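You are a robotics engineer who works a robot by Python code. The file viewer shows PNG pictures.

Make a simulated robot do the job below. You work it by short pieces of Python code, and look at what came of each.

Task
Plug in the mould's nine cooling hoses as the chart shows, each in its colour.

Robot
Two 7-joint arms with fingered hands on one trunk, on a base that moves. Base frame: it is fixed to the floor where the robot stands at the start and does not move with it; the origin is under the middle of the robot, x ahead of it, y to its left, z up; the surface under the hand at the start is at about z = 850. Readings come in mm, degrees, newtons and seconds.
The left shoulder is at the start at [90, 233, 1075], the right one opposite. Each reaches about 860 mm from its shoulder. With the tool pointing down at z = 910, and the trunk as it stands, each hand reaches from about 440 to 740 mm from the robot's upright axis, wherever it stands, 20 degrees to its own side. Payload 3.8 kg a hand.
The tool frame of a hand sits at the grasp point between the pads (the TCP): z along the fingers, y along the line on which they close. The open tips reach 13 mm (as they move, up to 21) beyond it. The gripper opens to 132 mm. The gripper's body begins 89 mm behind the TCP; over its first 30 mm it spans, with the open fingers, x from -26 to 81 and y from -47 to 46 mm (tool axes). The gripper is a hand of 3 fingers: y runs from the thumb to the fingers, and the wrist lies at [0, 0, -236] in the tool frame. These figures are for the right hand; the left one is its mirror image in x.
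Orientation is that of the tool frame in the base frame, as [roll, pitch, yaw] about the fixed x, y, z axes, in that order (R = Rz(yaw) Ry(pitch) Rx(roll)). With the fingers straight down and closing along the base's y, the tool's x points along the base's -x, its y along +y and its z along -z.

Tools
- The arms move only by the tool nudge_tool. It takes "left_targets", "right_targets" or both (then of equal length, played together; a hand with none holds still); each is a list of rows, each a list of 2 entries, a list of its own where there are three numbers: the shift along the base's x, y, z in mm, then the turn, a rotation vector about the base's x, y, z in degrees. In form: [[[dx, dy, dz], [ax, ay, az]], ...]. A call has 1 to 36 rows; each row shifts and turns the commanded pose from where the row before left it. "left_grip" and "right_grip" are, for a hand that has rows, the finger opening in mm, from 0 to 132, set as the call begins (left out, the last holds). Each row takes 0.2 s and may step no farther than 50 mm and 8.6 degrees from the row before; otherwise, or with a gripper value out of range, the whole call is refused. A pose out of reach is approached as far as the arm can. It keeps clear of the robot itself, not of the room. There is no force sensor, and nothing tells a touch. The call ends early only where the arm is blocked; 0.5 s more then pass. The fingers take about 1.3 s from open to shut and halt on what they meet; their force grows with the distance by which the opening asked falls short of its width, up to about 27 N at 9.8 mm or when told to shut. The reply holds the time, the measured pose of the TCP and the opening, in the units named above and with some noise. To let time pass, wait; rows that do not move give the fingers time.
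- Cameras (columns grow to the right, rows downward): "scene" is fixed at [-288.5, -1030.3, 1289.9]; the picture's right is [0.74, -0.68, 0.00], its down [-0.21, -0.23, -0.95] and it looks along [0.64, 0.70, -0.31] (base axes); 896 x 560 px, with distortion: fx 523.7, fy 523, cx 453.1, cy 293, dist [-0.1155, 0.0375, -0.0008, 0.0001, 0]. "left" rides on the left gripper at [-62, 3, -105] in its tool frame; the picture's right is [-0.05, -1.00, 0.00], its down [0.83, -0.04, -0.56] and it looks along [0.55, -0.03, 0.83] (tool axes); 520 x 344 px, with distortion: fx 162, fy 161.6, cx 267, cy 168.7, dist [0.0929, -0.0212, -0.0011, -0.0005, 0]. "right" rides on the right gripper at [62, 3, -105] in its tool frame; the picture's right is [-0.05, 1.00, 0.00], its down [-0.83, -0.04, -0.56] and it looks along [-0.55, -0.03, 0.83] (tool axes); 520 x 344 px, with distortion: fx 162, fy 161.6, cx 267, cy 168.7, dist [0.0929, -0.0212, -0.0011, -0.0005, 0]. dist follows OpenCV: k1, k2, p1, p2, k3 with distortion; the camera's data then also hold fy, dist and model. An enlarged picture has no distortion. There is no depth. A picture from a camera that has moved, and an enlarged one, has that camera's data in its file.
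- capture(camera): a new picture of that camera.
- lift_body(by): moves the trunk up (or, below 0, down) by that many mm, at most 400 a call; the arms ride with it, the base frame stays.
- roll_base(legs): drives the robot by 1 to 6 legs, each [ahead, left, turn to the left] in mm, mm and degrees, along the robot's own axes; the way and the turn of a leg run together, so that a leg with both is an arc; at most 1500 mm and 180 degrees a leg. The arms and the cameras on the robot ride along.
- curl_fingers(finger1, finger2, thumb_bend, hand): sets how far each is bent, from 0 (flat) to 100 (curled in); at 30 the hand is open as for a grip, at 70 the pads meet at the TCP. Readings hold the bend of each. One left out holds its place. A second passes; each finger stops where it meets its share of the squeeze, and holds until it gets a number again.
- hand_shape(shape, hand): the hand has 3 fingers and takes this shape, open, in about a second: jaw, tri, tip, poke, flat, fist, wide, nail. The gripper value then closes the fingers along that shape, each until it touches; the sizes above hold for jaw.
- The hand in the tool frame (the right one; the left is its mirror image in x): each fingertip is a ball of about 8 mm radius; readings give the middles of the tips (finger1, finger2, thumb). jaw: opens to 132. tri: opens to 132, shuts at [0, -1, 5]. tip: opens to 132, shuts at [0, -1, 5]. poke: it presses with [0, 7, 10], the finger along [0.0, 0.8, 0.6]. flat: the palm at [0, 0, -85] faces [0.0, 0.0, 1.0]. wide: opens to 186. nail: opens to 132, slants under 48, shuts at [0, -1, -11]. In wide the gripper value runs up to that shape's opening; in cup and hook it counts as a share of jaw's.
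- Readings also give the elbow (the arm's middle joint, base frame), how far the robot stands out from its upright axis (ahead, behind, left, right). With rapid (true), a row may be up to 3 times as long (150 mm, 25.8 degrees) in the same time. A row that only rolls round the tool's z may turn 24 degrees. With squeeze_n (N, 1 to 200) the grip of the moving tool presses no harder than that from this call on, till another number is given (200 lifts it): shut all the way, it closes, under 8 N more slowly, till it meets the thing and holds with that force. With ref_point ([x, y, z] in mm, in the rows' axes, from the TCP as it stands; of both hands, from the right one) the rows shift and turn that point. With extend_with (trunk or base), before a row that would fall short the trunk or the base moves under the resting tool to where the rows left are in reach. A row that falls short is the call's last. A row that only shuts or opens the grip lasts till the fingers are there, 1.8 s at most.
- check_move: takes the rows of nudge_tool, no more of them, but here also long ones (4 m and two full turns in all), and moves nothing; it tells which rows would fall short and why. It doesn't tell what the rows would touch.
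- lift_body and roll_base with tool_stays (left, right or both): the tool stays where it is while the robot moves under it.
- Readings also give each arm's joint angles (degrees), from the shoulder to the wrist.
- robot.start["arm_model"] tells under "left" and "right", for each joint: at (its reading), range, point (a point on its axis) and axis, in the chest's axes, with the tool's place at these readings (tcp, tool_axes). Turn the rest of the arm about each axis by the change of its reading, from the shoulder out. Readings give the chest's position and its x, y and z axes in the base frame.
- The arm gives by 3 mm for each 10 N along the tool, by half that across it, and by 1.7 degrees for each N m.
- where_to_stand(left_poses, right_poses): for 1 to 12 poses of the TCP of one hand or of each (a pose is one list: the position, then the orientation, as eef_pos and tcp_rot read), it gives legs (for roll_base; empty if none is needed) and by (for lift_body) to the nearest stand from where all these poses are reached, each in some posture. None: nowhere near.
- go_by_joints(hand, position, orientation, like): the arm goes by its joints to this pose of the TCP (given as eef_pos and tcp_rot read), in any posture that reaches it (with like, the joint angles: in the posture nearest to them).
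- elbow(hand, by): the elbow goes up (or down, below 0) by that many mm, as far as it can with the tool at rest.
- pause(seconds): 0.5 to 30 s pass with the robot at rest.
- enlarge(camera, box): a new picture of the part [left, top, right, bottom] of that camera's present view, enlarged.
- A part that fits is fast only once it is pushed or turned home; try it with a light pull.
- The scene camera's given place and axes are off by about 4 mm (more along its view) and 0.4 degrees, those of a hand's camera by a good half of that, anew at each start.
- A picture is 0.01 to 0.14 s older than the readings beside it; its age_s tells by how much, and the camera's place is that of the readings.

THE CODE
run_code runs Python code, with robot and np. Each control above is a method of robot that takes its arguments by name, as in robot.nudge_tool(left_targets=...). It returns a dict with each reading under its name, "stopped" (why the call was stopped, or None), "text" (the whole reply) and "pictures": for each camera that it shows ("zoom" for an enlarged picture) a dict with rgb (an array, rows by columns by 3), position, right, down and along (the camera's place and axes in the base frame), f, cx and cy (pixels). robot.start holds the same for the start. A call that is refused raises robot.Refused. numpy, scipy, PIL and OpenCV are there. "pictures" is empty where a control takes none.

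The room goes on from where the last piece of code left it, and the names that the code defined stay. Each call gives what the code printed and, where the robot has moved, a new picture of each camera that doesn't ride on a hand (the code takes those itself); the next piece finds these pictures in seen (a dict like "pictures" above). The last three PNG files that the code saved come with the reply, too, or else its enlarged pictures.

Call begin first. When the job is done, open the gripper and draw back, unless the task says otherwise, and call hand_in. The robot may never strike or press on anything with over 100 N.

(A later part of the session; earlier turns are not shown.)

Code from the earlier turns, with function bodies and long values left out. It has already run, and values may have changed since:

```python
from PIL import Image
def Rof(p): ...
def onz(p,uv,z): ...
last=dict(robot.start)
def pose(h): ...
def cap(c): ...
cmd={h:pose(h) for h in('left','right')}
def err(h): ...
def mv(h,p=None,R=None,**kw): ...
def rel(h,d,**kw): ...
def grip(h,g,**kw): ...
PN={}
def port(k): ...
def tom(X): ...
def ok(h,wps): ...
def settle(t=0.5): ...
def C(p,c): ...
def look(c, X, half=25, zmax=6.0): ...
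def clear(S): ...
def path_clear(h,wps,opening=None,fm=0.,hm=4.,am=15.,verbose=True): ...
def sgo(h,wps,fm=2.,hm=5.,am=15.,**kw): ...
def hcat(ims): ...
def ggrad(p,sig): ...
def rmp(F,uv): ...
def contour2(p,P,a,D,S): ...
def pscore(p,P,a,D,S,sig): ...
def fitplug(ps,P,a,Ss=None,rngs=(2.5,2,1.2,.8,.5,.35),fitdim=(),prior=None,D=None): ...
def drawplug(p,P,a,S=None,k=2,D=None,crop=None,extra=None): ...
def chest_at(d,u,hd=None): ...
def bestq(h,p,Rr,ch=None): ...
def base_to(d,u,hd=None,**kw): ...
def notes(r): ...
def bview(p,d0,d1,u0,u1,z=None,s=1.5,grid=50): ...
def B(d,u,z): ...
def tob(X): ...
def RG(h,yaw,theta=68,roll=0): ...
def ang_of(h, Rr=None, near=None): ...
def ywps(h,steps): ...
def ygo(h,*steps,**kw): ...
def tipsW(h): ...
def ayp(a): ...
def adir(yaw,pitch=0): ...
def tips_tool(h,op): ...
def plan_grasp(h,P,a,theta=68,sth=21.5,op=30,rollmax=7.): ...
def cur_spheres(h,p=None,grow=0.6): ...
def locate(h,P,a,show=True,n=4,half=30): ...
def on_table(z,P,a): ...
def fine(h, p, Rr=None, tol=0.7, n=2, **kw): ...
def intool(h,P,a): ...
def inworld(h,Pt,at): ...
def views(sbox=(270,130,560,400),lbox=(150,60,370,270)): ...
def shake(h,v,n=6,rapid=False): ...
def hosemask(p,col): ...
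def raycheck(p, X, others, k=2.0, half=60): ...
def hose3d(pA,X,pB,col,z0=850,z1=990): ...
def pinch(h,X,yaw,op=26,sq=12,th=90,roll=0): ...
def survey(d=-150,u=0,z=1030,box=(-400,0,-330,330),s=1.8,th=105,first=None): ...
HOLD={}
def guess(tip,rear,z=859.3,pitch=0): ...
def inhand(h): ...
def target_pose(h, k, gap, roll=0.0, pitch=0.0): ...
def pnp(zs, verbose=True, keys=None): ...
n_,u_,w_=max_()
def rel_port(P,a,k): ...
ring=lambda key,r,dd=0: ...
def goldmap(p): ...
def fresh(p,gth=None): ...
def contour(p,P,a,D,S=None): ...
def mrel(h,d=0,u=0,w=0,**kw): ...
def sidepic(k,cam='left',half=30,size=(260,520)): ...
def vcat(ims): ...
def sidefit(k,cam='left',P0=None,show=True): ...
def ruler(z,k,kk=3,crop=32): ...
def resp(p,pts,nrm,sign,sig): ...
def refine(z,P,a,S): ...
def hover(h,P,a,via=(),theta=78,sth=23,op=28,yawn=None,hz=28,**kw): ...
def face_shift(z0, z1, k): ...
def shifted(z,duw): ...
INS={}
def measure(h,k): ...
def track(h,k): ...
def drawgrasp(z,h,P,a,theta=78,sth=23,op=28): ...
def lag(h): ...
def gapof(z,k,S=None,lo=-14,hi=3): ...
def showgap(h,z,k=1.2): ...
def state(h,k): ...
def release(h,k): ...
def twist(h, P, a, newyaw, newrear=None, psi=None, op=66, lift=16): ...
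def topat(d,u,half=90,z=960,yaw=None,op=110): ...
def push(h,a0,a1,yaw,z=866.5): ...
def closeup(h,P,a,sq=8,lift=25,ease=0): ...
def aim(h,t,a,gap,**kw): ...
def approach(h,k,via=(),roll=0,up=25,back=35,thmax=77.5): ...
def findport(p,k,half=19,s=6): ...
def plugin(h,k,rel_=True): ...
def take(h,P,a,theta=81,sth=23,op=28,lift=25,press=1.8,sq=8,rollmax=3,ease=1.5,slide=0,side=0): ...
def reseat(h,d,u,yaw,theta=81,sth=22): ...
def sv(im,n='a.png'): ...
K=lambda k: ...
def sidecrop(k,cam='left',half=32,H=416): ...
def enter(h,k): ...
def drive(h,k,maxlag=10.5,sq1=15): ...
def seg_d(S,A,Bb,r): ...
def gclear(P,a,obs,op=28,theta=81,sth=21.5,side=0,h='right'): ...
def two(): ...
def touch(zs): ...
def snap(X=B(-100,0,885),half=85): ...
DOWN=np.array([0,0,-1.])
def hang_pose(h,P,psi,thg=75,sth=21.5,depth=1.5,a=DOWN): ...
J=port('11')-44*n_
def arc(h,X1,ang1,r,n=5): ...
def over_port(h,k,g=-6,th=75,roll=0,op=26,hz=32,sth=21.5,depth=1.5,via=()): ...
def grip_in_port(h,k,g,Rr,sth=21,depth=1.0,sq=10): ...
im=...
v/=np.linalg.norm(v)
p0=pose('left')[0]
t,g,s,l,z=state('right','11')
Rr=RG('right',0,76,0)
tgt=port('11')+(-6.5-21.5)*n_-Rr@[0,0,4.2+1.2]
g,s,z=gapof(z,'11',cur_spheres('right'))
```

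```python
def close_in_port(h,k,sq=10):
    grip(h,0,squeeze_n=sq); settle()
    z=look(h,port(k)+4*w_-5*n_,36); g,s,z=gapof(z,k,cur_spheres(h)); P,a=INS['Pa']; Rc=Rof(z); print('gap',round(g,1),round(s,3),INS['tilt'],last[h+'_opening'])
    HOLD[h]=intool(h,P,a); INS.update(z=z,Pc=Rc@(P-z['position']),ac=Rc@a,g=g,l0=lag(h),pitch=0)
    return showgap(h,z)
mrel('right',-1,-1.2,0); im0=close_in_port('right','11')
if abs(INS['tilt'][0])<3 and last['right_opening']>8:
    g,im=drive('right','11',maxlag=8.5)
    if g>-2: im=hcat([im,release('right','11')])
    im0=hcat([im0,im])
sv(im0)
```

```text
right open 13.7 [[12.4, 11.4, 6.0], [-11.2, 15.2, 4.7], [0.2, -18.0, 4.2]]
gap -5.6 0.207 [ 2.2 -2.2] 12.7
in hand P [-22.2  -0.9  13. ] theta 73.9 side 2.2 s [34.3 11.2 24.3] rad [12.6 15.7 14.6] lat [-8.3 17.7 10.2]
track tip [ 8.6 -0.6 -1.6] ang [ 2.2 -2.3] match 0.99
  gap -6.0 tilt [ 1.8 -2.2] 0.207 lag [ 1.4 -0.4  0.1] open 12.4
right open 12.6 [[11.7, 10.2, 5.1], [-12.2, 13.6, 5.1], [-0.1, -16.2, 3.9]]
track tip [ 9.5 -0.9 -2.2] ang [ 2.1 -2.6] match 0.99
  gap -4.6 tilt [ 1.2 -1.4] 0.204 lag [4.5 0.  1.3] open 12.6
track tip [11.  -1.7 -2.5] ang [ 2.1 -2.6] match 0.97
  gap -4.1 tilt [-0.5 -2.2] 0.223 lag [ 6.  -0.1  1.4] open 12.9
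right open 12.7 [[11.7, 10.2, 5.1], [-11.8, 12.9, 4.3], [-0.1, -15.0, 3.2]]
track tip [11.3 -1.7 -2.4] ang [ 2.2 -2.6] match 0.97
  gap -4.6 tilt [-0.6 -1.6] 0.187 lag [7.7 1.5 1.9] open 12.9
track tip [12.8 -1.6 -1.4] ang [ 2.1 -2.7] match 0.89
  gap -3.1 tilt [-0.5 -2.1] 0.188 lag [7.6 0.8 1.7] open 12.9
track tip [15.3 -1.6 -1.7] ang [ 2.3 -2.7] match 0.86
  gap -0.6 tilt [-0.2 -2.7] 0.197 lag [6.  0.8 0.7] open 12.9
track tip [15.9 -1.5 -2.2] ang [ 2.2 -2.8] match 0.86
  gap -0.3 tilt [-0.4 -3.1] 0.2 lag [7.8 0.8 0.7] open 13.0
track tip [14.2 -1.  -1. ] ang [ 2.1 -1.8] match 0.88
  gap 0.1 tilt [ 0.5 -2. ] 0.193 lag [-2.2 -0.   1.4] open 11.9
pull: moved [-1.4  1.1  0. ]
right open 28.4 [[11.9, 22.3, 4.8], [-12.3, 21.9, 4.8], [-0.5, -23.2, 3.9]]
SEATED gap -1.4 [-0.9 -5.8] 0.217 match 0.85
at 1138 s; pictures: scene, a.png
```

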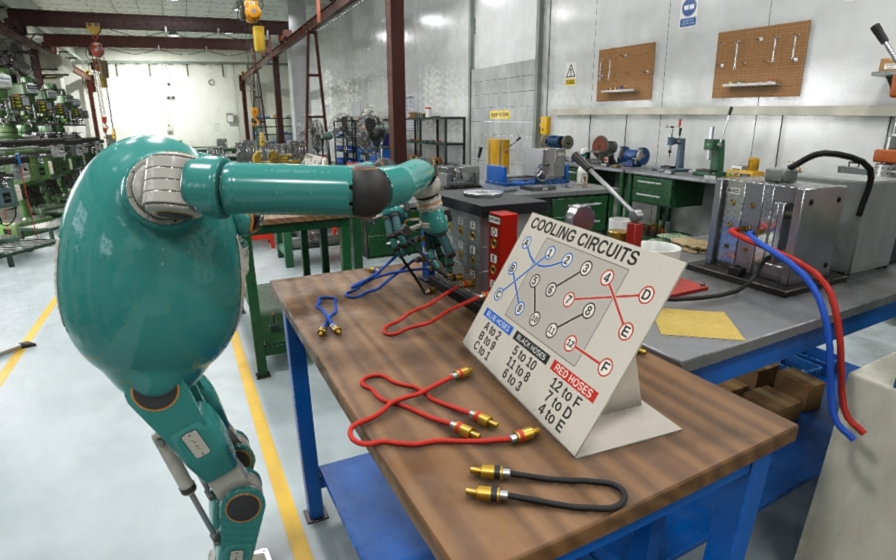

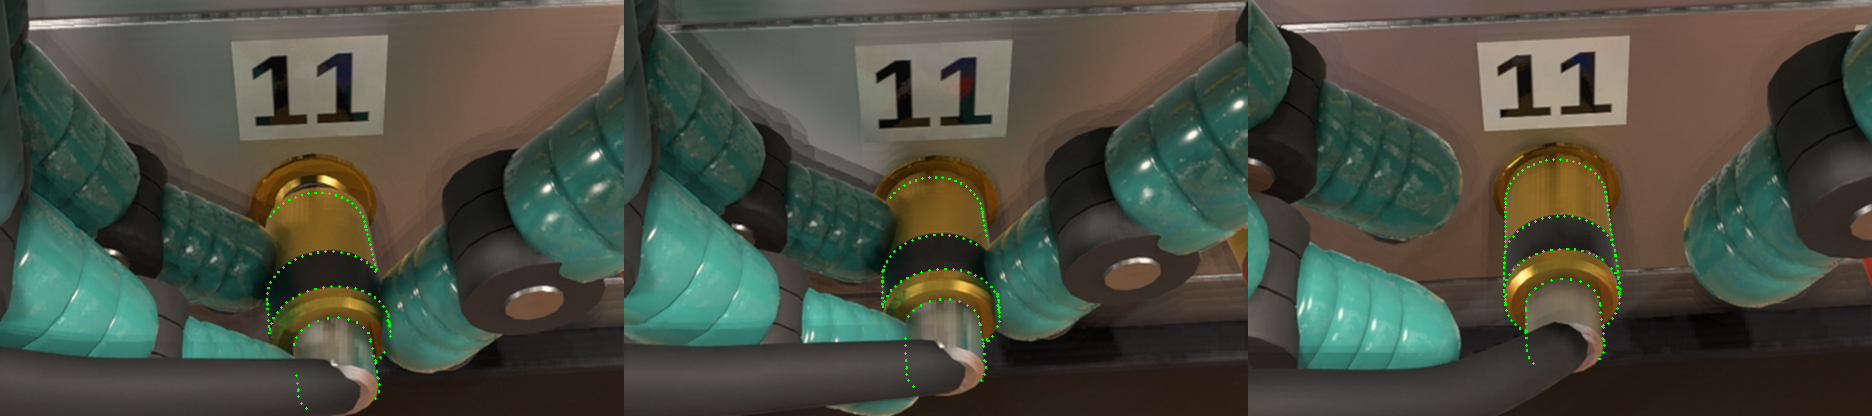

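```python
ims=[]; snap(port('11')-45*n_+[0,0,30],70)
ygo('right',(cmd['right'][0]+22*u_+3*n_,None),(cmd['right'][0]+55*u_+6*w_,None),step=6,quiet=True,hm=2); snap(port('11')-45*n_+[0,0,30],70)
ygo('right',(B(-90,130,1000),None),step=15,quiet=True); snap(port('11')-45*n_+[0,0,30],70)
sv(hcat(ims))
```

```text
at 1142 s; pictures: scene, a.png
```

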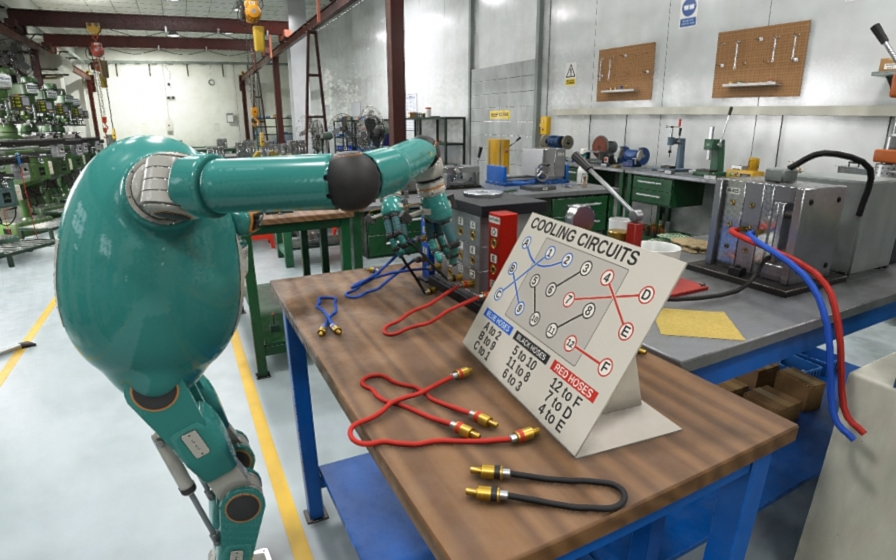

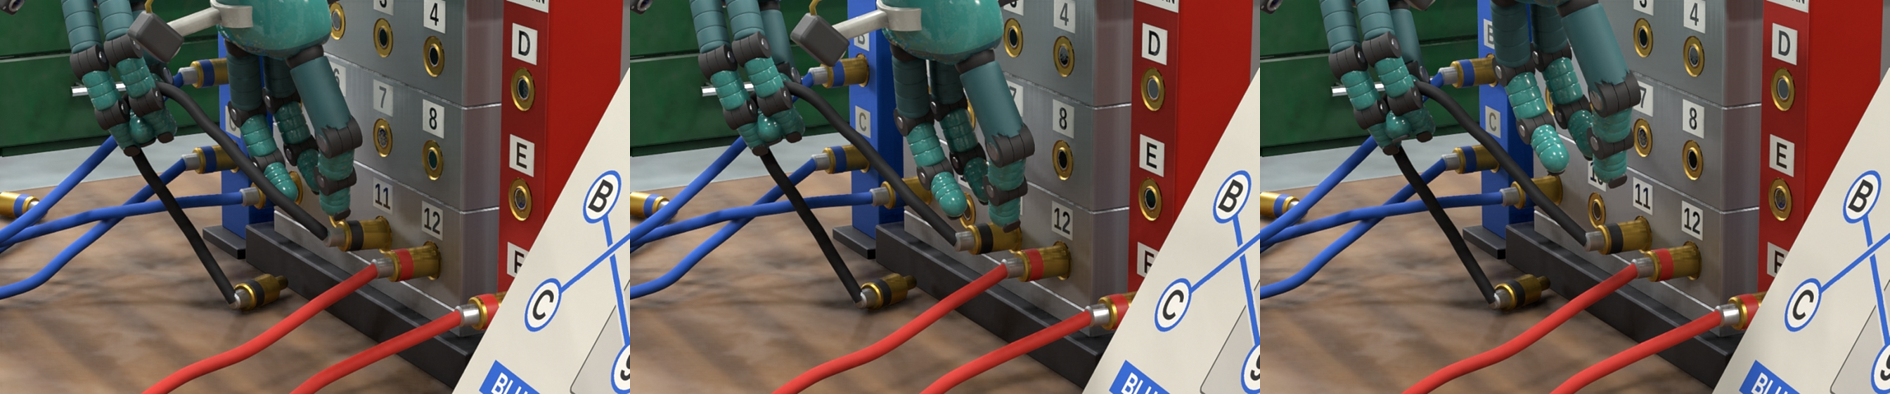

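```python
ygo('right',(B(-190,170,1030),(-30,85)),quiet=True,grip=40)
J=port('11')-38*n_
grip('left',3.6,squeeze_n=200)
ygo('left',*arc('left',B(-130,-20,1030),(-35,55,-25),146),step=7,astep=3,quiet=True); settle()
e0=err('left')[0]; print(tob(pose('left')[0]),e0,last['left_fingertips'])
v=pose('left')[0]-J; v/=np.linalg.norm(v)
for i in range(7):
    rel('left',5*v,quiet=True); settle(); t=-(err('left')[0]-e0)@v; print('r',np.linalg.norm(pose('left')[0]-J).round(1),'lag',t.round(1),last['left_fingertips'])
    if t>2.5: rel('left',-6*v,quiet=True); break
ims=[]; snap(B(-110,0,960),110)
sv(hcat(ims+[Image.fromarray(look('left',pose('left')[0],50)['rgb']).rotate(180)]))
```

```text
left open 10.8 [[-12.1, 9.3, 4.0], [11.6, 9.4, 5.9], [0.1, -16.3, 2.6]]
[-123.3  -18.6 1022.7] [1.1 1.7 0.4] [[-12.4, 4.5, 4.8], [12.2, 4.5, 4.4], [-0.1, -13.4, 5.3]]
r 149.8 lag 1.7 [[-12.4, 4.5, 4.8], [12.4, 2.5, 5.6], [0.2, -15.4, 5.8]]
r 154.4 lag 2.1 [[-12.4, 4.5, 4.8], [12.4, 2.5, 5.6], [-0.3, -16.3, 4.9]]
r 160.2 lag 1.4 [[-12.4, 4.5, 4.8], [12.4, 2.5, 5.6], [0.4, -15.4, 5.3]]
r 163.3 lag 3.2 [[-12.4, 4.5, 4.8], [12.4, 2.5, 5.6], [-0.6, -16.5, 6.4]]
at 1158 s; pictures: scene, a.png
```

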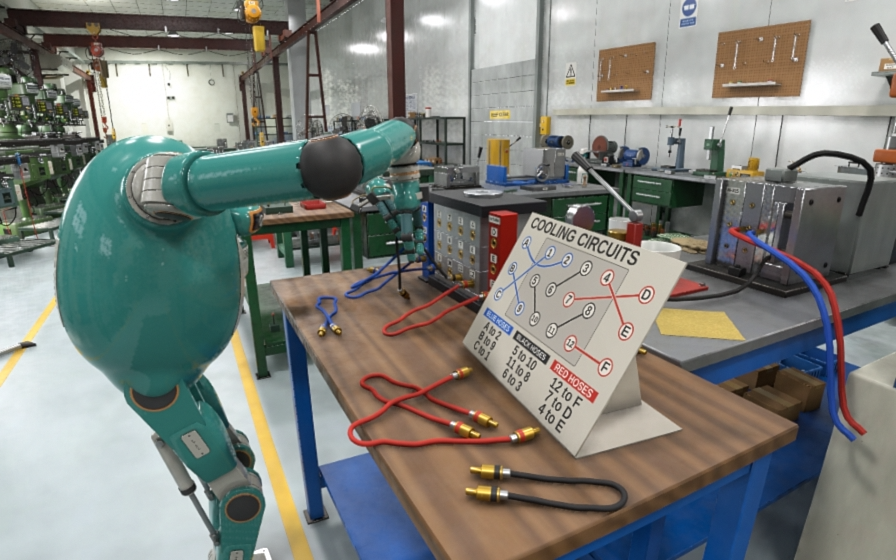

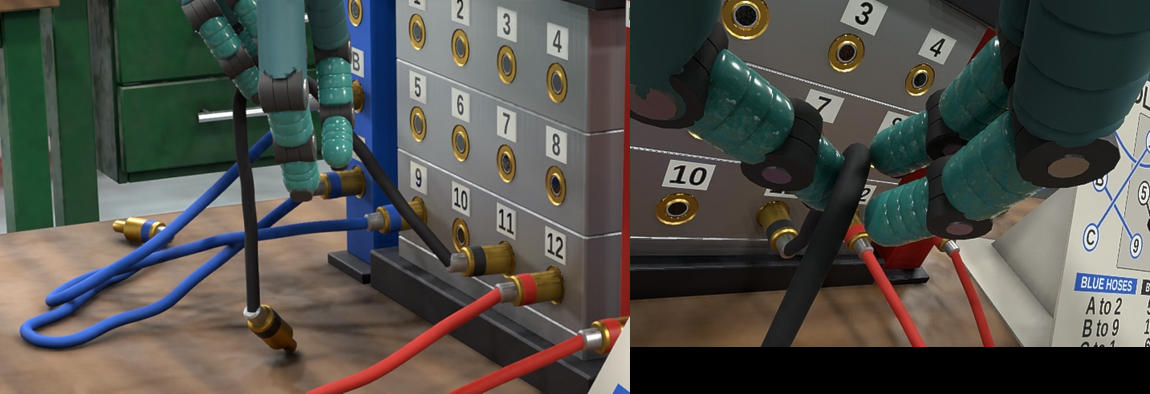

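```python
ygo('left',*arc('left',B(-116,-3,1049),(-30,52,-28),158,n=3),step=6,astep=3,quiet=True); settle(2)
print(tob(pose('left')[0]),err('left')[0],last['left_fingertips'])
ims=[]; snap(B(-110,0,960),110)
P0=B(-135,-5,880); pg,Rg=hang_pose('right',P0,-120,thg=70)
okk=ygo('right',(B(-200,140,1000),(-100,125)),(pg-Rg[:,2]*85,(-120,160)),grip=36,squeeze_n=200)
pR=look('right',P0+[0,0,15],55)
sv(hcat(ims+[Image.fromarray(pR['rgb']).rotate(180)]))
```

```text
[-113.6   -5.  1047.4] [ 2.2  1.8 -0.3] [[-12.4, 4.5, 4.8], [11.8, 3.6, 5.3], [-0.3, -15.7, 6.0]]
right [400.  -99.5 932.1] [-179.8  -70.    44.7] e [-0.2 -2.1  0.6] [ 0.   0.  -0.2] open 37.1 q [30.5, 73.3, -41.6, 111.7, 132.1, -18.6, 21.6]
at 1166 s; pictures: scene, a.png
```

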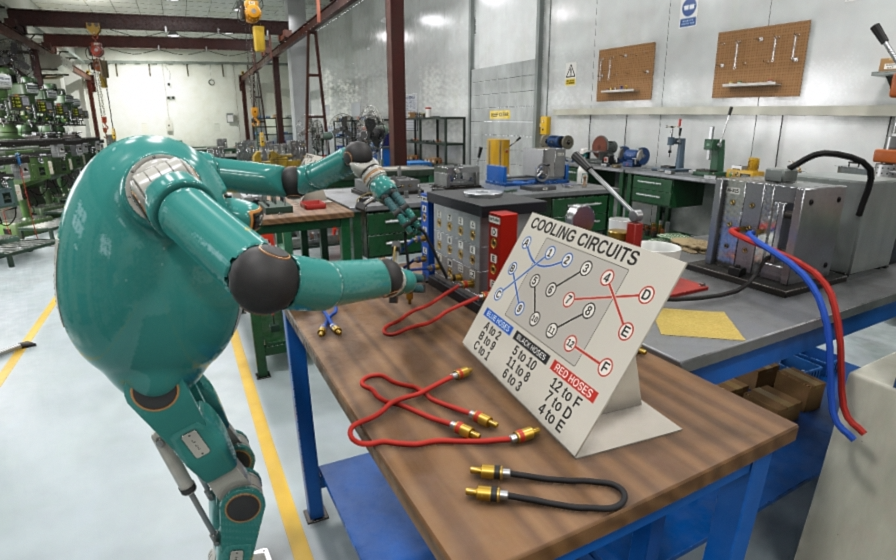

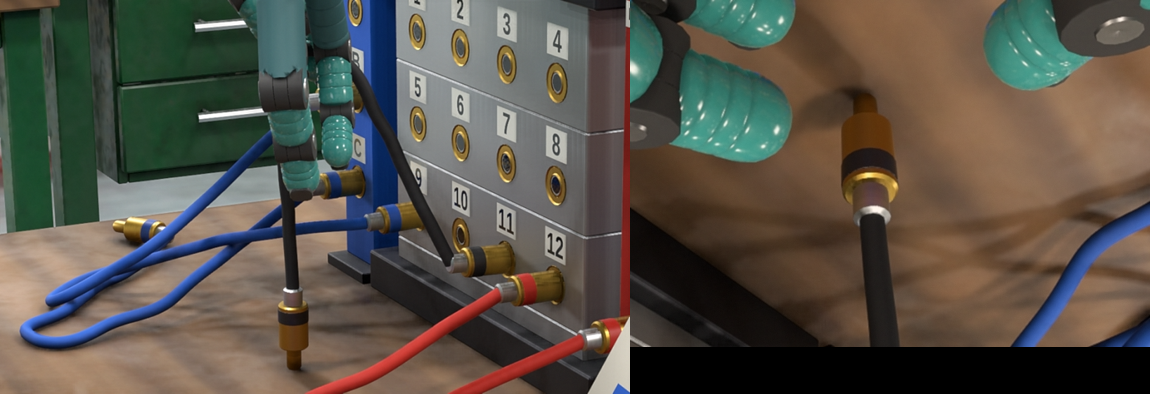

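```python
H_,W_=pR['rgb'].shape[:2]
P=onz(pR,np.array([W_-236,H_-118.]),868); print(tob(P))
P,a,im,z=locate('right',P,DOWN); P=P-0.02*(P-z['position']); print(tob(P),a)
pg,Rg=hang_pose('right',P,-120,thg=73,depth=0)
print(path_clear('right',[(pg-Rg[:,2]*35,Rg),(pg,Rg)],30,2,5,12))
sgo('right',[(pg-Rg[:,2]*32,Rg)],step=12,grip=30); settle()
P,a,im2,z=locate('right',P,DOWN); P=P-0.02*(P-z['position']); print(tob(P),a)
sv(hcat([im,im2]))
```

```text
[-128.4   -3.8  868. ]
plug [-122.7  -14.1  861.7] [-109.2  -88.5] scores [0.291, 0.291, 0.291, 0.291]
[-124.4  -11.   865. ] [-0. -0. -1.]
True
right [446.1 -62.2 899.6] [179.6 -73.   45.5] e [ 0.3 -1.7  2.6] [-0.1 -0.1  0. ] open 29.6 q [35.6, 60.8, -46.4, 102.0, 129.3, -17.8, 18.2]
plug [-121.6  -14.4  863. ] [-106.8  -89. ] scores [0.268, 0.268, 0.268, 0.03]
[-122.7  -12.2  865.5] [-0. -0. -1.]
at 1168 s; pictures: scene, a.png
```

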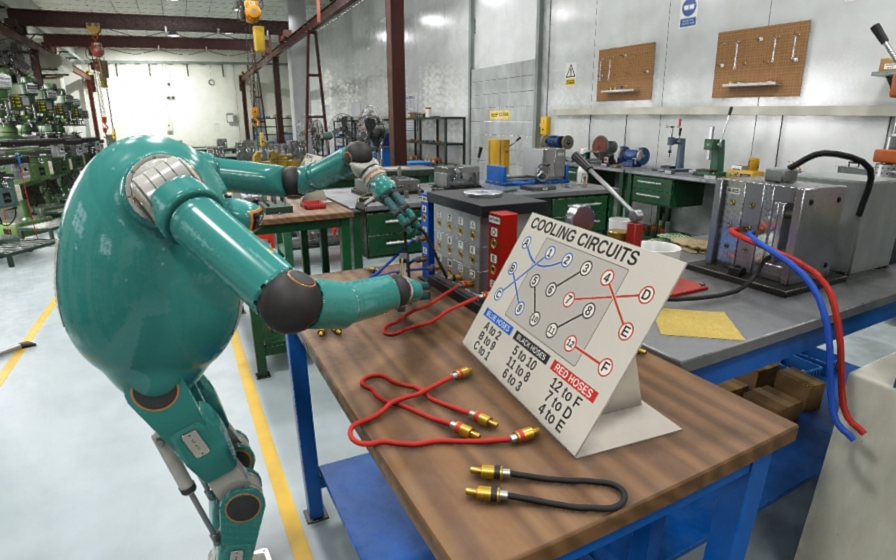

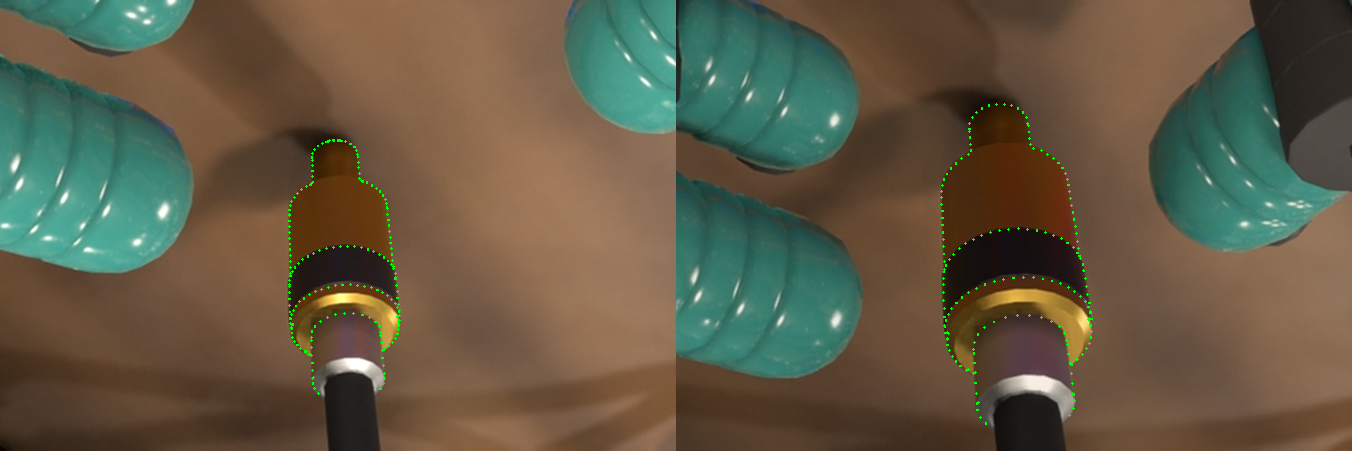

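```python
pg,Rg=hang_pose('right',P,-120,thg=75,sth=21.5,depth=0.3)
print(ok('right',[(pg,Rg)]),path_clear('right',[(pg,Rg)],30,2,5,12))
fine('right',pg-Rg[:,2]*18,Rg,step=8); e=cmd['right'][0]-(pg-Rg[:,2]*18)
mv('right',pg+e,step=5,quiet=True); fine('right',pg+0*e) if np.linalg.norm(pose('right')[0]-pg)>2.5 else None
print((pose('right')[0]-pg)@Rg)
P2,a2,im,z=locate('right',P,DOWN,n=2); intool('right',P2,a2)
sv(im)
```

```text
True True
[-0.5  0.3  1.3]
plug [-122.8  -13.4  862. ] [-120.   -89.1] scores [0.282, 0.282]
in hand P [-23.5  -0.9   9.9] theta 76.2 side 0.0 s [35.4 12.3 24.5] rad [23.4 24.3 23.4] lat [-10.    4.7   0.1]
at 1172 s; pictures: scene, a.png
```

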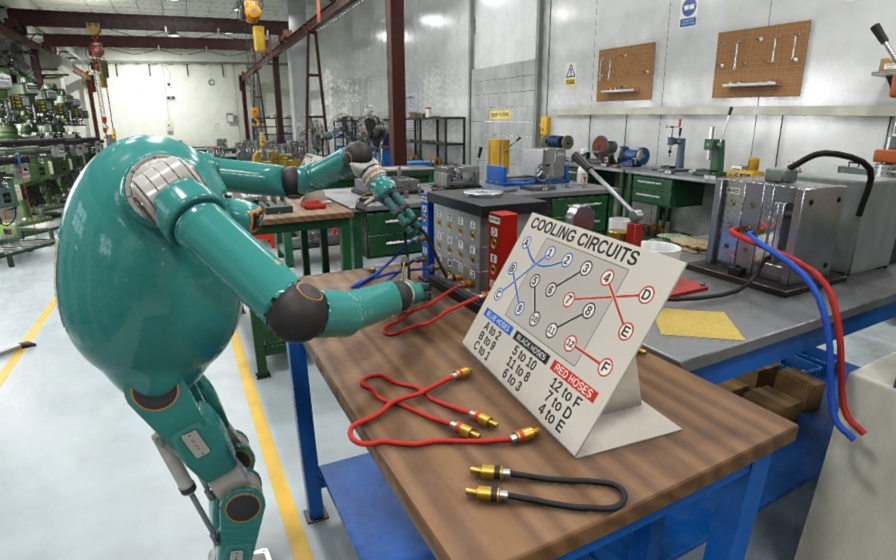

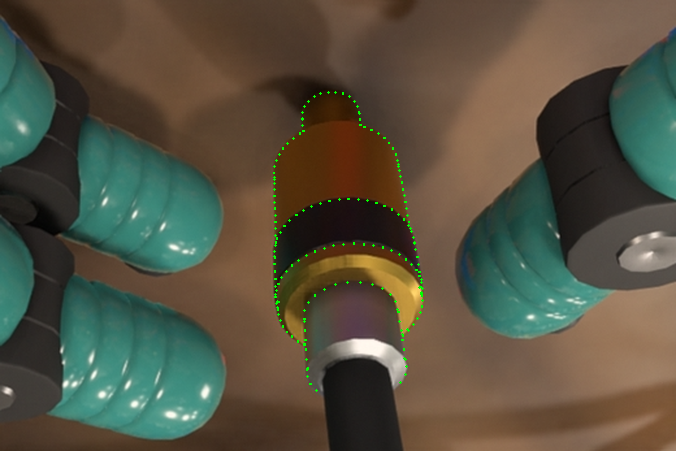

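```python
rel('right',-Rg[:,2]*1.8,quiet=True); HOLD['right']=intool('right',P2,a2)
grip('right',0,squeeze_n=10); settle(0.7); print(last['right_opening'],last['right_fingertips'])
im=inhand('right'); sv(im,'b.png')
if 9<last['right_opening']<17:
    rel('right',[0,0,25],step=8,quiet=True)
    grip('left',45,squeeze_n=200)
    RL=cmd['left'][1]; ims=[]; snap(B(-110,0,960),110)
    ygo('left',(cmd['left'][0]-RL[:,2]*45,None),step=12,quiet=True); snap(B(-110,0,960),110)
    sv(hcat(ims+[Image.fromarray(look('left',B(-120,-10,1000),100)['rgb']).rotate(180)]))
```

```text
in hand P [-21.5  -2.4  12.2] theta 76.2 side 0.0 s [33.9 10.9 23.1] rad [24.6 26.1 22.2] lat [-3.1 10.5  7.2]
right open 12.5 [[11.4, 12.9, 5.6], [-12.1, 13.9, 5.1], [0.1, -14.5, 4.2]]
10.5 [[11.4, 12.9, 5.6], [-11.5, 13.7, 5.3], [0.2, -13.4, 4.0]]
plug [-120.4  -15.   862.2] [136.9 -86.2] scores [0.263, 0.263, 0.263]
in hand P [-20.6  -1.1  14.6] theta 74.5 side -3.7 s [34.1 12.2 22. ] rad [11.8 15.5 14.5] lat [ 0.6 25.  18.7]
left open 44.2 [[-11.8, 29.5, 6.3], [11.5, 30.6, 5.7], [0.4, -31.9, 3.4]]
at 1179 s; pictures: scene, b.png, a.png
```

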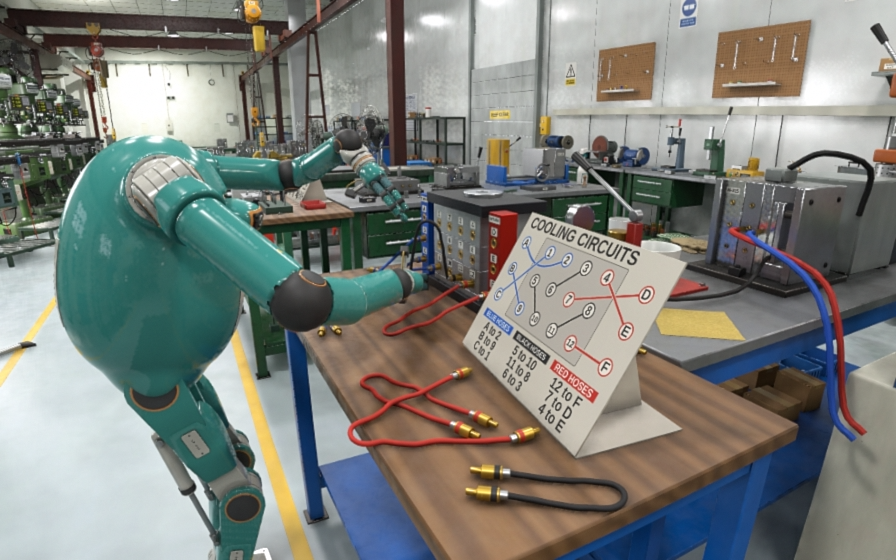

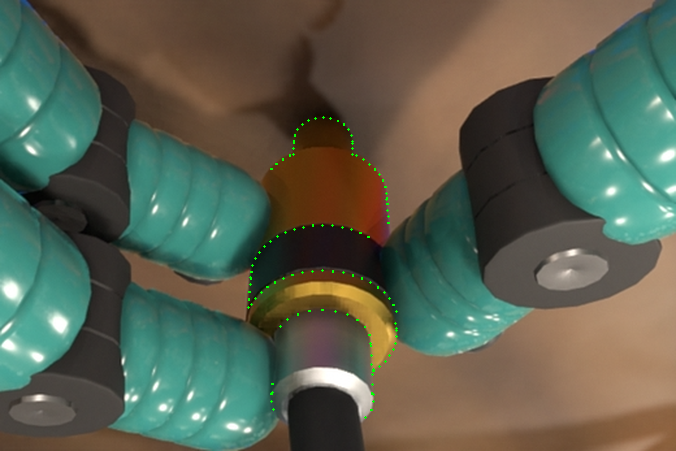

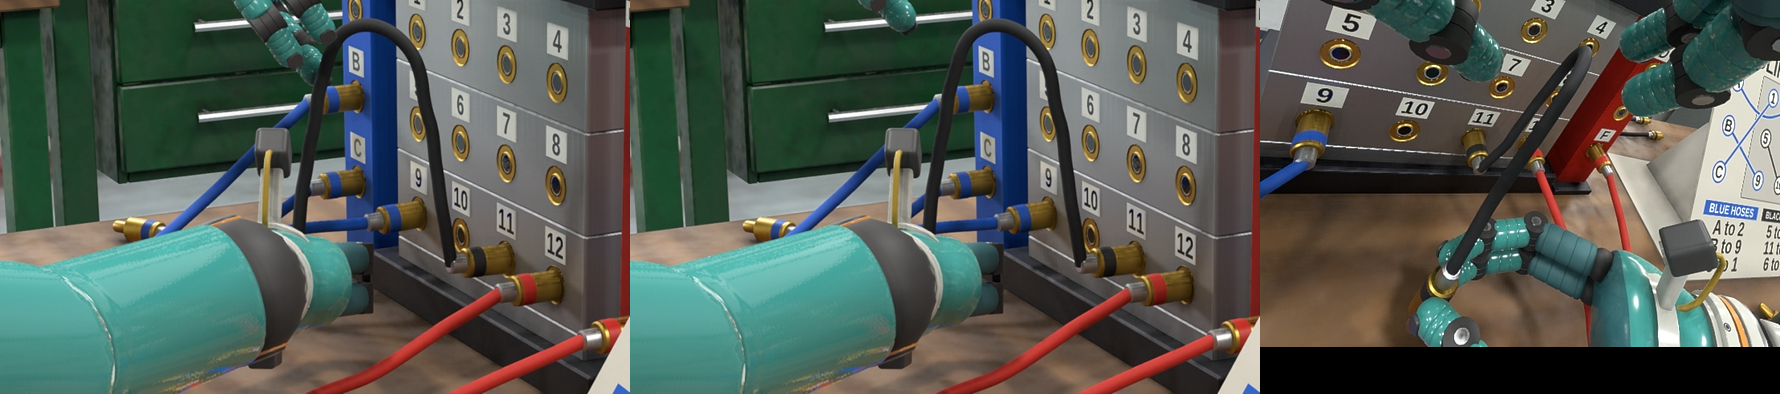

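```python
ygo('left',(B(-170,-150,1110),(-50,55,-10)),(B(-125,-350,1040),(-85,50,0)),quiet=True,grip=125)
ims=[]; snap(B(-110,0,960),130)
print(ang_of('right'),tob(pose('right')[0]))
ygo('right',(B(-135,15,935),(-105,135)),step=10,astep=4,quiet=True); snap(B(-110,0,960),130)
ygo('right',(B(-135,45,960),(-80,100)),step=10,astep=4,quiet=True); snap(B(-110,0,960),130)
print(last['right_opening'],last['right_joint angles'])
sv(hcat(ims)); sv(Image.fromarray(look('left',B(-110,0,980),130)['rgb']).rotate(180),'b.png')
```

```text
[-120.  165.    0.] [-125.    -7.   913.4]
11.5 [96.1, 55.6, -85.0, 86.2, 107.3, -74.5, 38.3]
at 1186 s; pictures: scene, a.png, b.png
```

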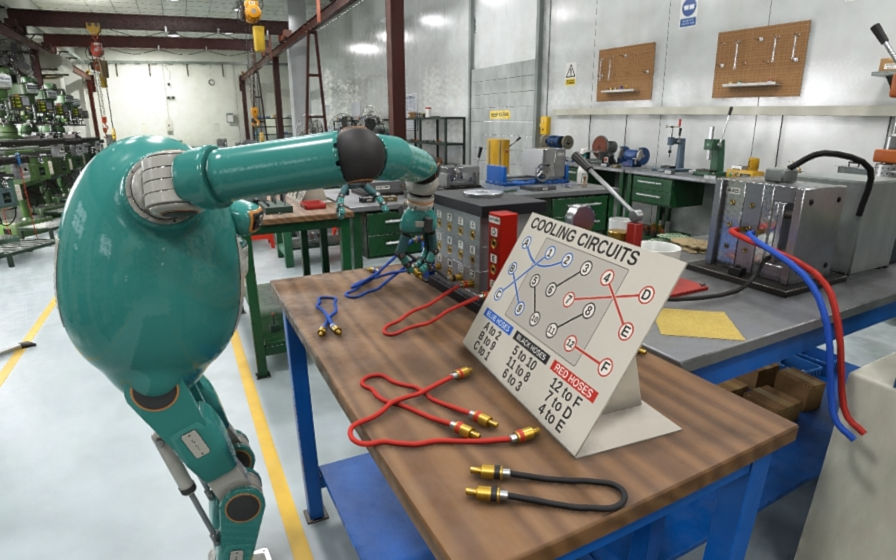

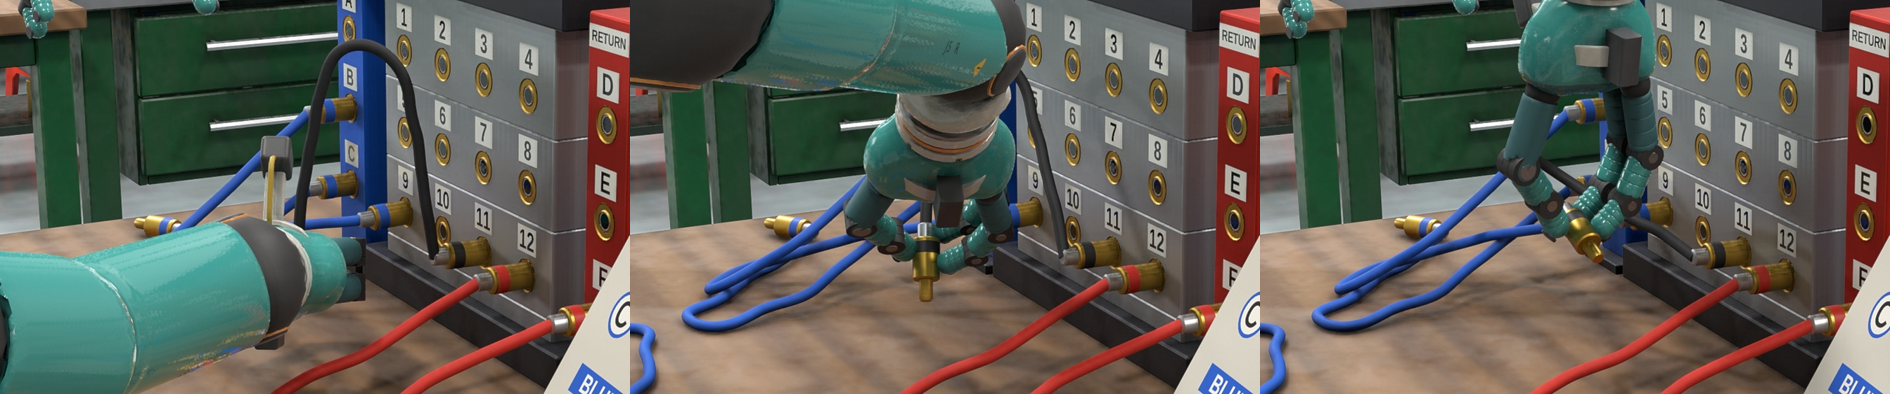

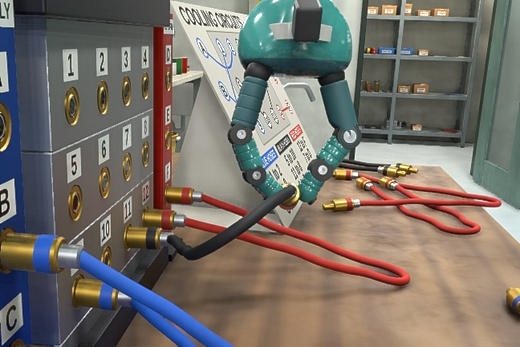

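```python
inhand('right')
im=approach('right','8',via=[(B(-120,85,985),(-40,85))],thmax=71.5,up=8); sv(im)
```

```text
plug [-130.6   66.2  943.8] [-85.8 -24.2] scores [0.274, 0.273, 0.273]
in hand P [-22.5   0.1  15. ] theta 75.9 side -5.3 s [36.9 14.  23.4] rad [10.8 14.3 16.5] lat [ 5.6 26.3 17.9]
q [97.1, 59.4, -85.3, 91.1, 85.6, -68.7, -40.3] 11.4 pitch 4.4
tip [-28.    1.8   2.1] ang [0.1 5.5] port off [-0.2 -1.2] score 0.249 theta 77.1 s [35.3 12.3 21.4]
tip [-20.9   0.6   0.6] ang [0.3 4.5] port off [-0.1 -1.2] score 0.248 theta 77.1 s [33.9 10.9 20.2]
at 1192 s; pictures: scene, a.png
```

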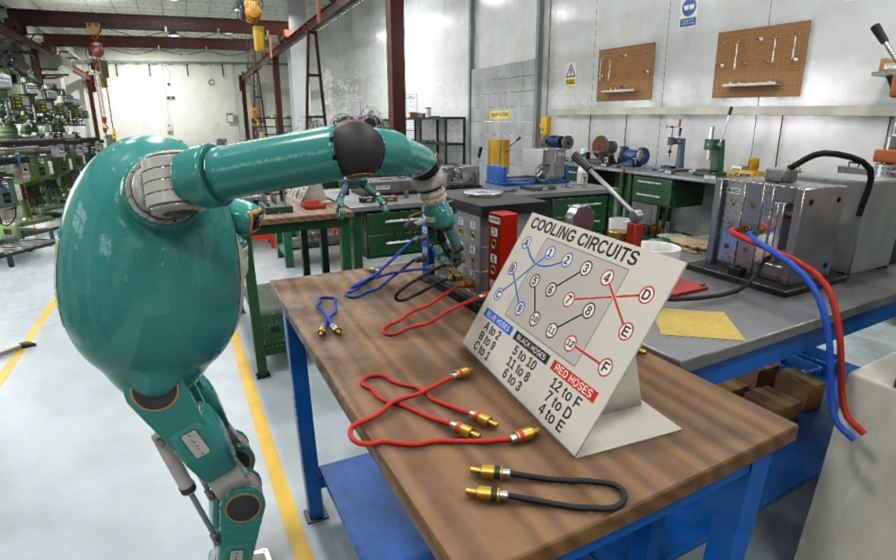

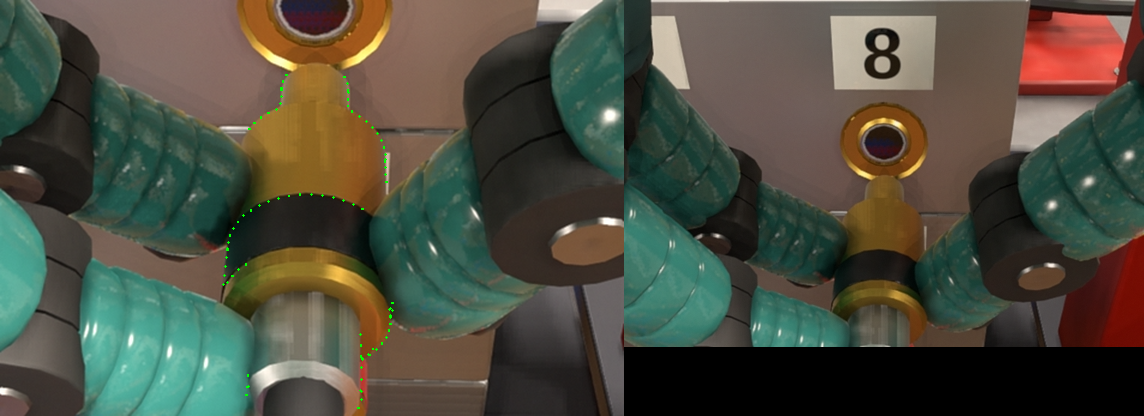

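```python
im=plugin('right','8'); sv(im)
```

```text
track tip [-3.7  0.2 -0.5] ang [0.3 4.5] match 0.95
track tip [ 8.5 -0.8 -0.6] ang [0.2 4.4] match 0.87
  gap -5.6 tilt [-0.9  4.5] 0.232 lag [ 0.9 -0.1 -0.6] open 11.4
track tip [ 8.8 -0.6 -0.5] ang [0.2 4.3] match 0.87
  gap -5.4 tilt [-0.5  3.9] 0.235 lag [ 2.3  0.1 -0.8] open 11.4
right open 11.6 [[11.9, 14.2, 5.2], [-11.5, 13.7, 4.4], [-0.2, -12.5, 2.8]]
track tip [ 9.1 -0.5  0.9] ang [0.3 4.1] match 0.86
  gap -5.7 tilt [0.4 3.5] 0.226 lag [3.3 1.2 0.1] open 11.9
track tip [11.8 -0.7  0.4] ang [0.3 4. ] match 0.83
  gap -3.0 tilt [-0.3  0.7] 0.229 lag [3.3 2.1 0.3] open 11.9
track tip [12.5 -0.7  0.7] ang [0.4 3.8] match 0.83
  gap -2.9 tilt [-0.6  0.1] 0.252 lag [ 4.1  0.8 -0.2] open 12.1
track tip [15.8 -0.5  1.6] ang [0.3 4. ] match 0.8
  gap 0.5 tilt [-0.5 -0.5] 0.237 lag [3.5 1.1 0.6] open 12.1
track tip [15.8 -0.6  1.6] ang [0.3 3.8] match 0.78
  gap 0.3 tilt [-0.7 -0.2] 0.237 lag [5.1 1.4 0.6] open 12.1
track tip [14.9 -0.4  2.5] ang [0.4 4.6] match 0.81
  gap 0.6 tilt [-0.1 -0.5] 0.215 lag [-2.4  1.4  0.2] open 10.5
pull: moved [-1.1 -0.2  0. ]
right open 27.7 [[11.4, 22.4, 4.9], [-12.2, 21.8, 5.0], [0.5, -22.9, 4.2]]
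SEATED gap 0.9 [-0.8 -0.9] 0.217 match 0.87
at 1205 s; pictures: scene, a.png
```

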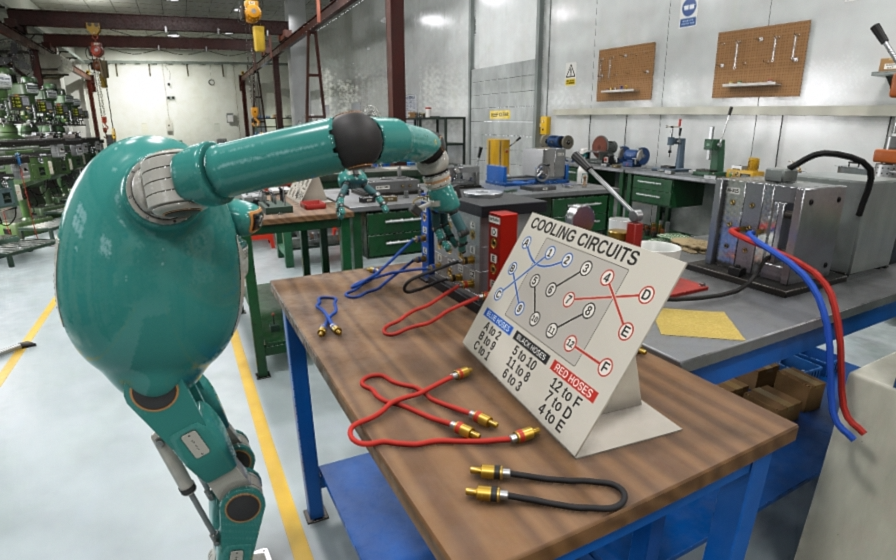

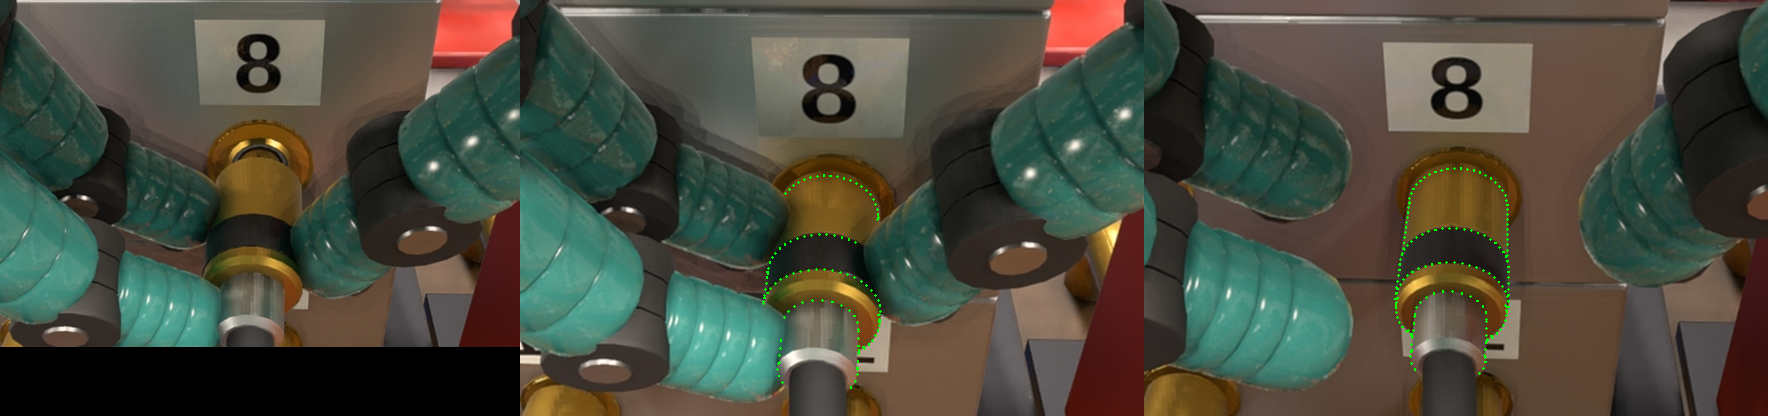

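```python
ygo('right',(B(-130,130,1070),(0,80)),quiet=True)
z=look('left',B(-60,30,940),70)
sv(hcat([Image.fromarray(z['rgb']).rotate(180).resize((840,560),Image.BICUBIC),Image.fromarray(look('scene',B(-60,30,940),80)['rgb'])]),'b.png')
pS=C(cap('scene'),'scene'); bview(pS,-450,300,200,850,z=859,s=1.4,grid=50).save('a.png')
```

```text
at 1206 s; pictures: scene, b.png, a.png
```

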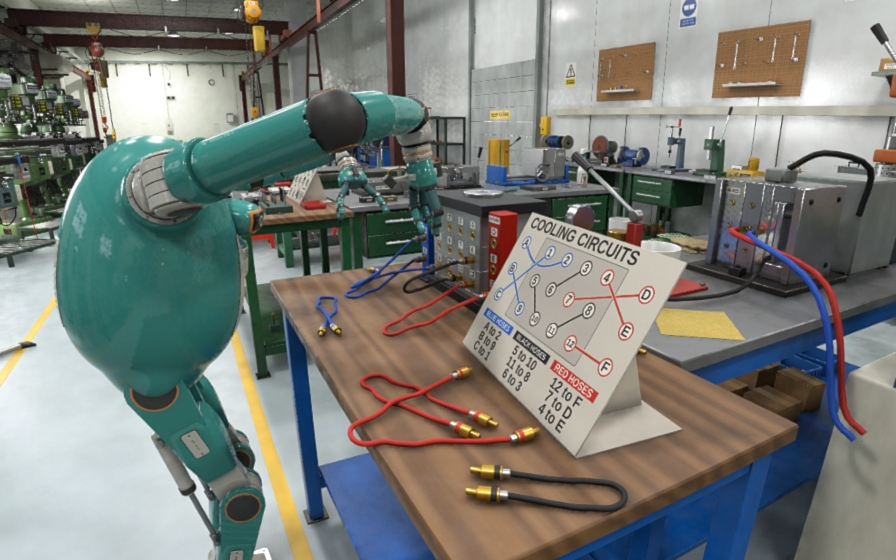

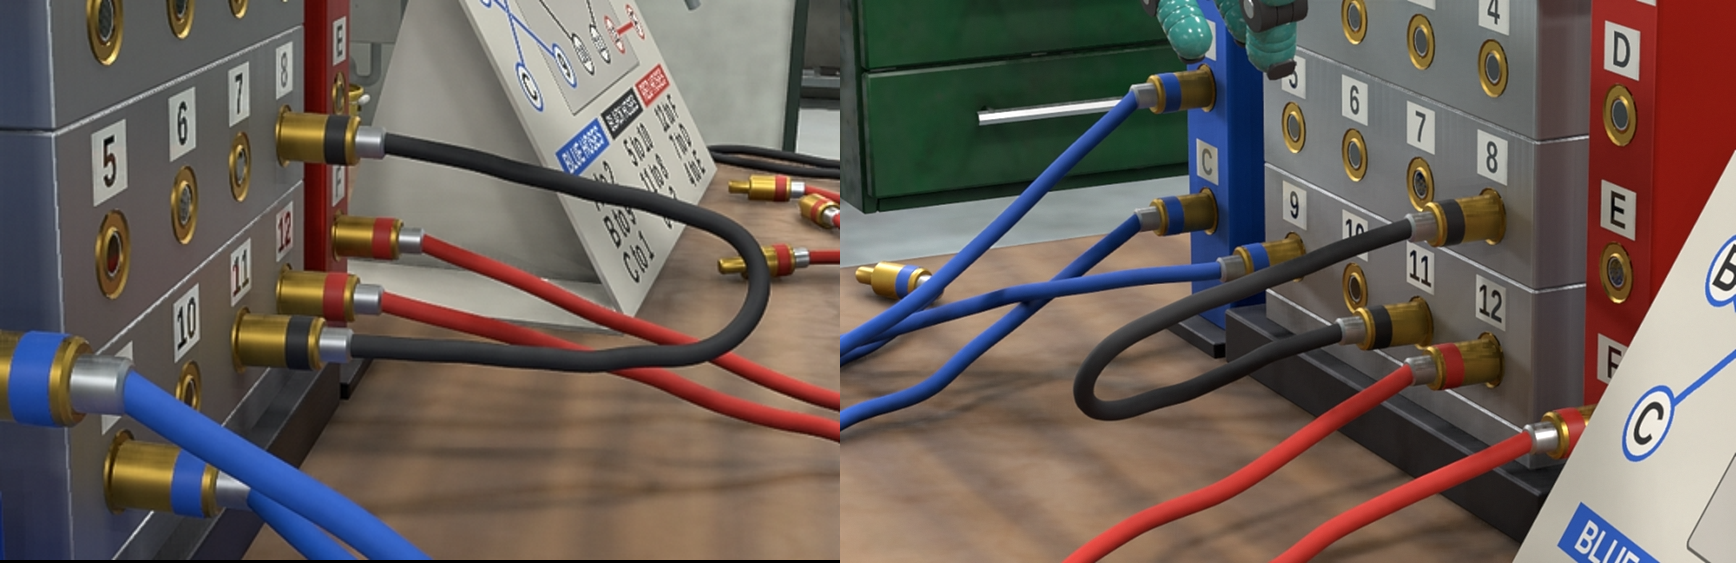

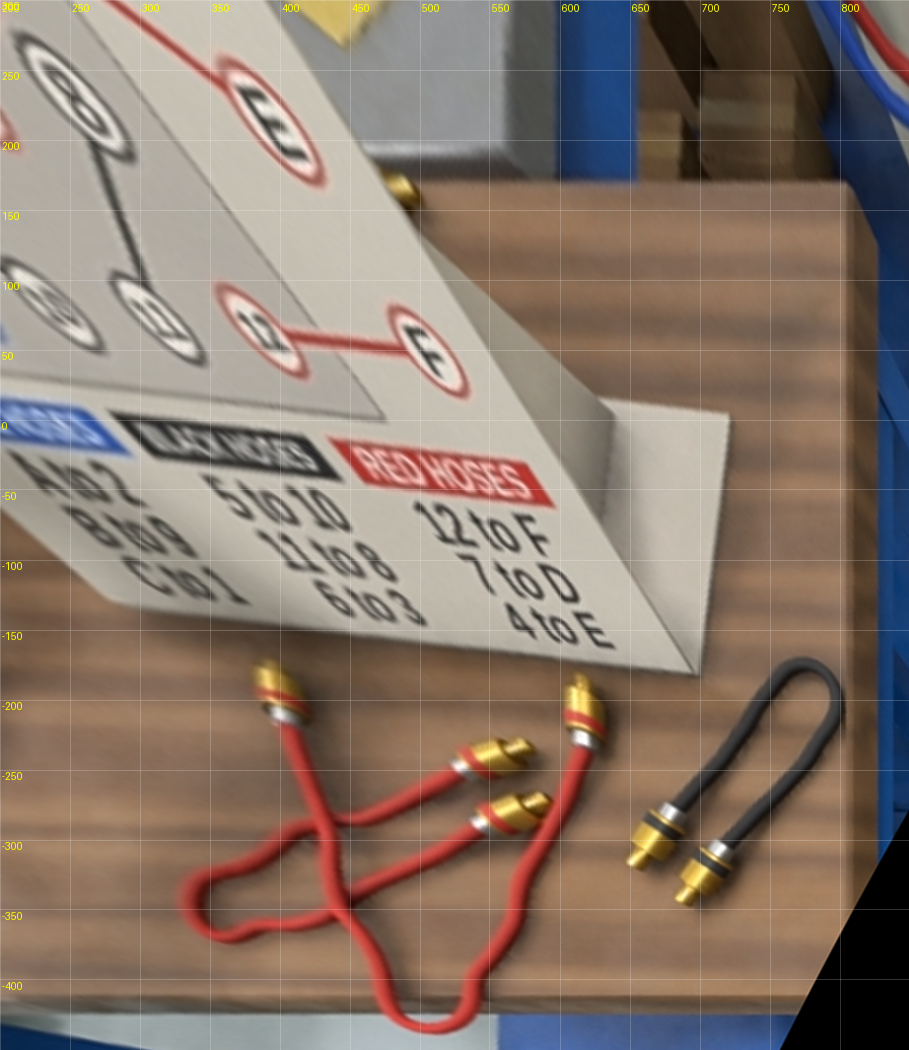

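```python
ygo('right',(B(-290,170,1090),(-20,90)),quiet=True,grip=60)
ygo('left',(B(-290,-330,1090),(-40,70,0)),quiet=True,grip=60)
base_to(-660,330)
print(tob(pose('left')[0]),tob(pose('right')[0]))
p=topat(-240,730,half=130,yaw=-30,z=1010)
sv(Image.fromarray(look('scene',B(-230,740,860),90)['rgb']),'b.png')
```

```text
base [-655.1  320.7] -14.6 [409.0, 280.0, 595.0, 580.0]
[-295.7   90.6 1089.4] [-298.6  593.9 1091.9]
right open 108.6 [[11.9, 62.2, 4.4], [-12.5, 61.9, 4.8], [-0.6, -63.8, 4.4]]
at 1217 s; pictures: scene, a.png, b.png
```

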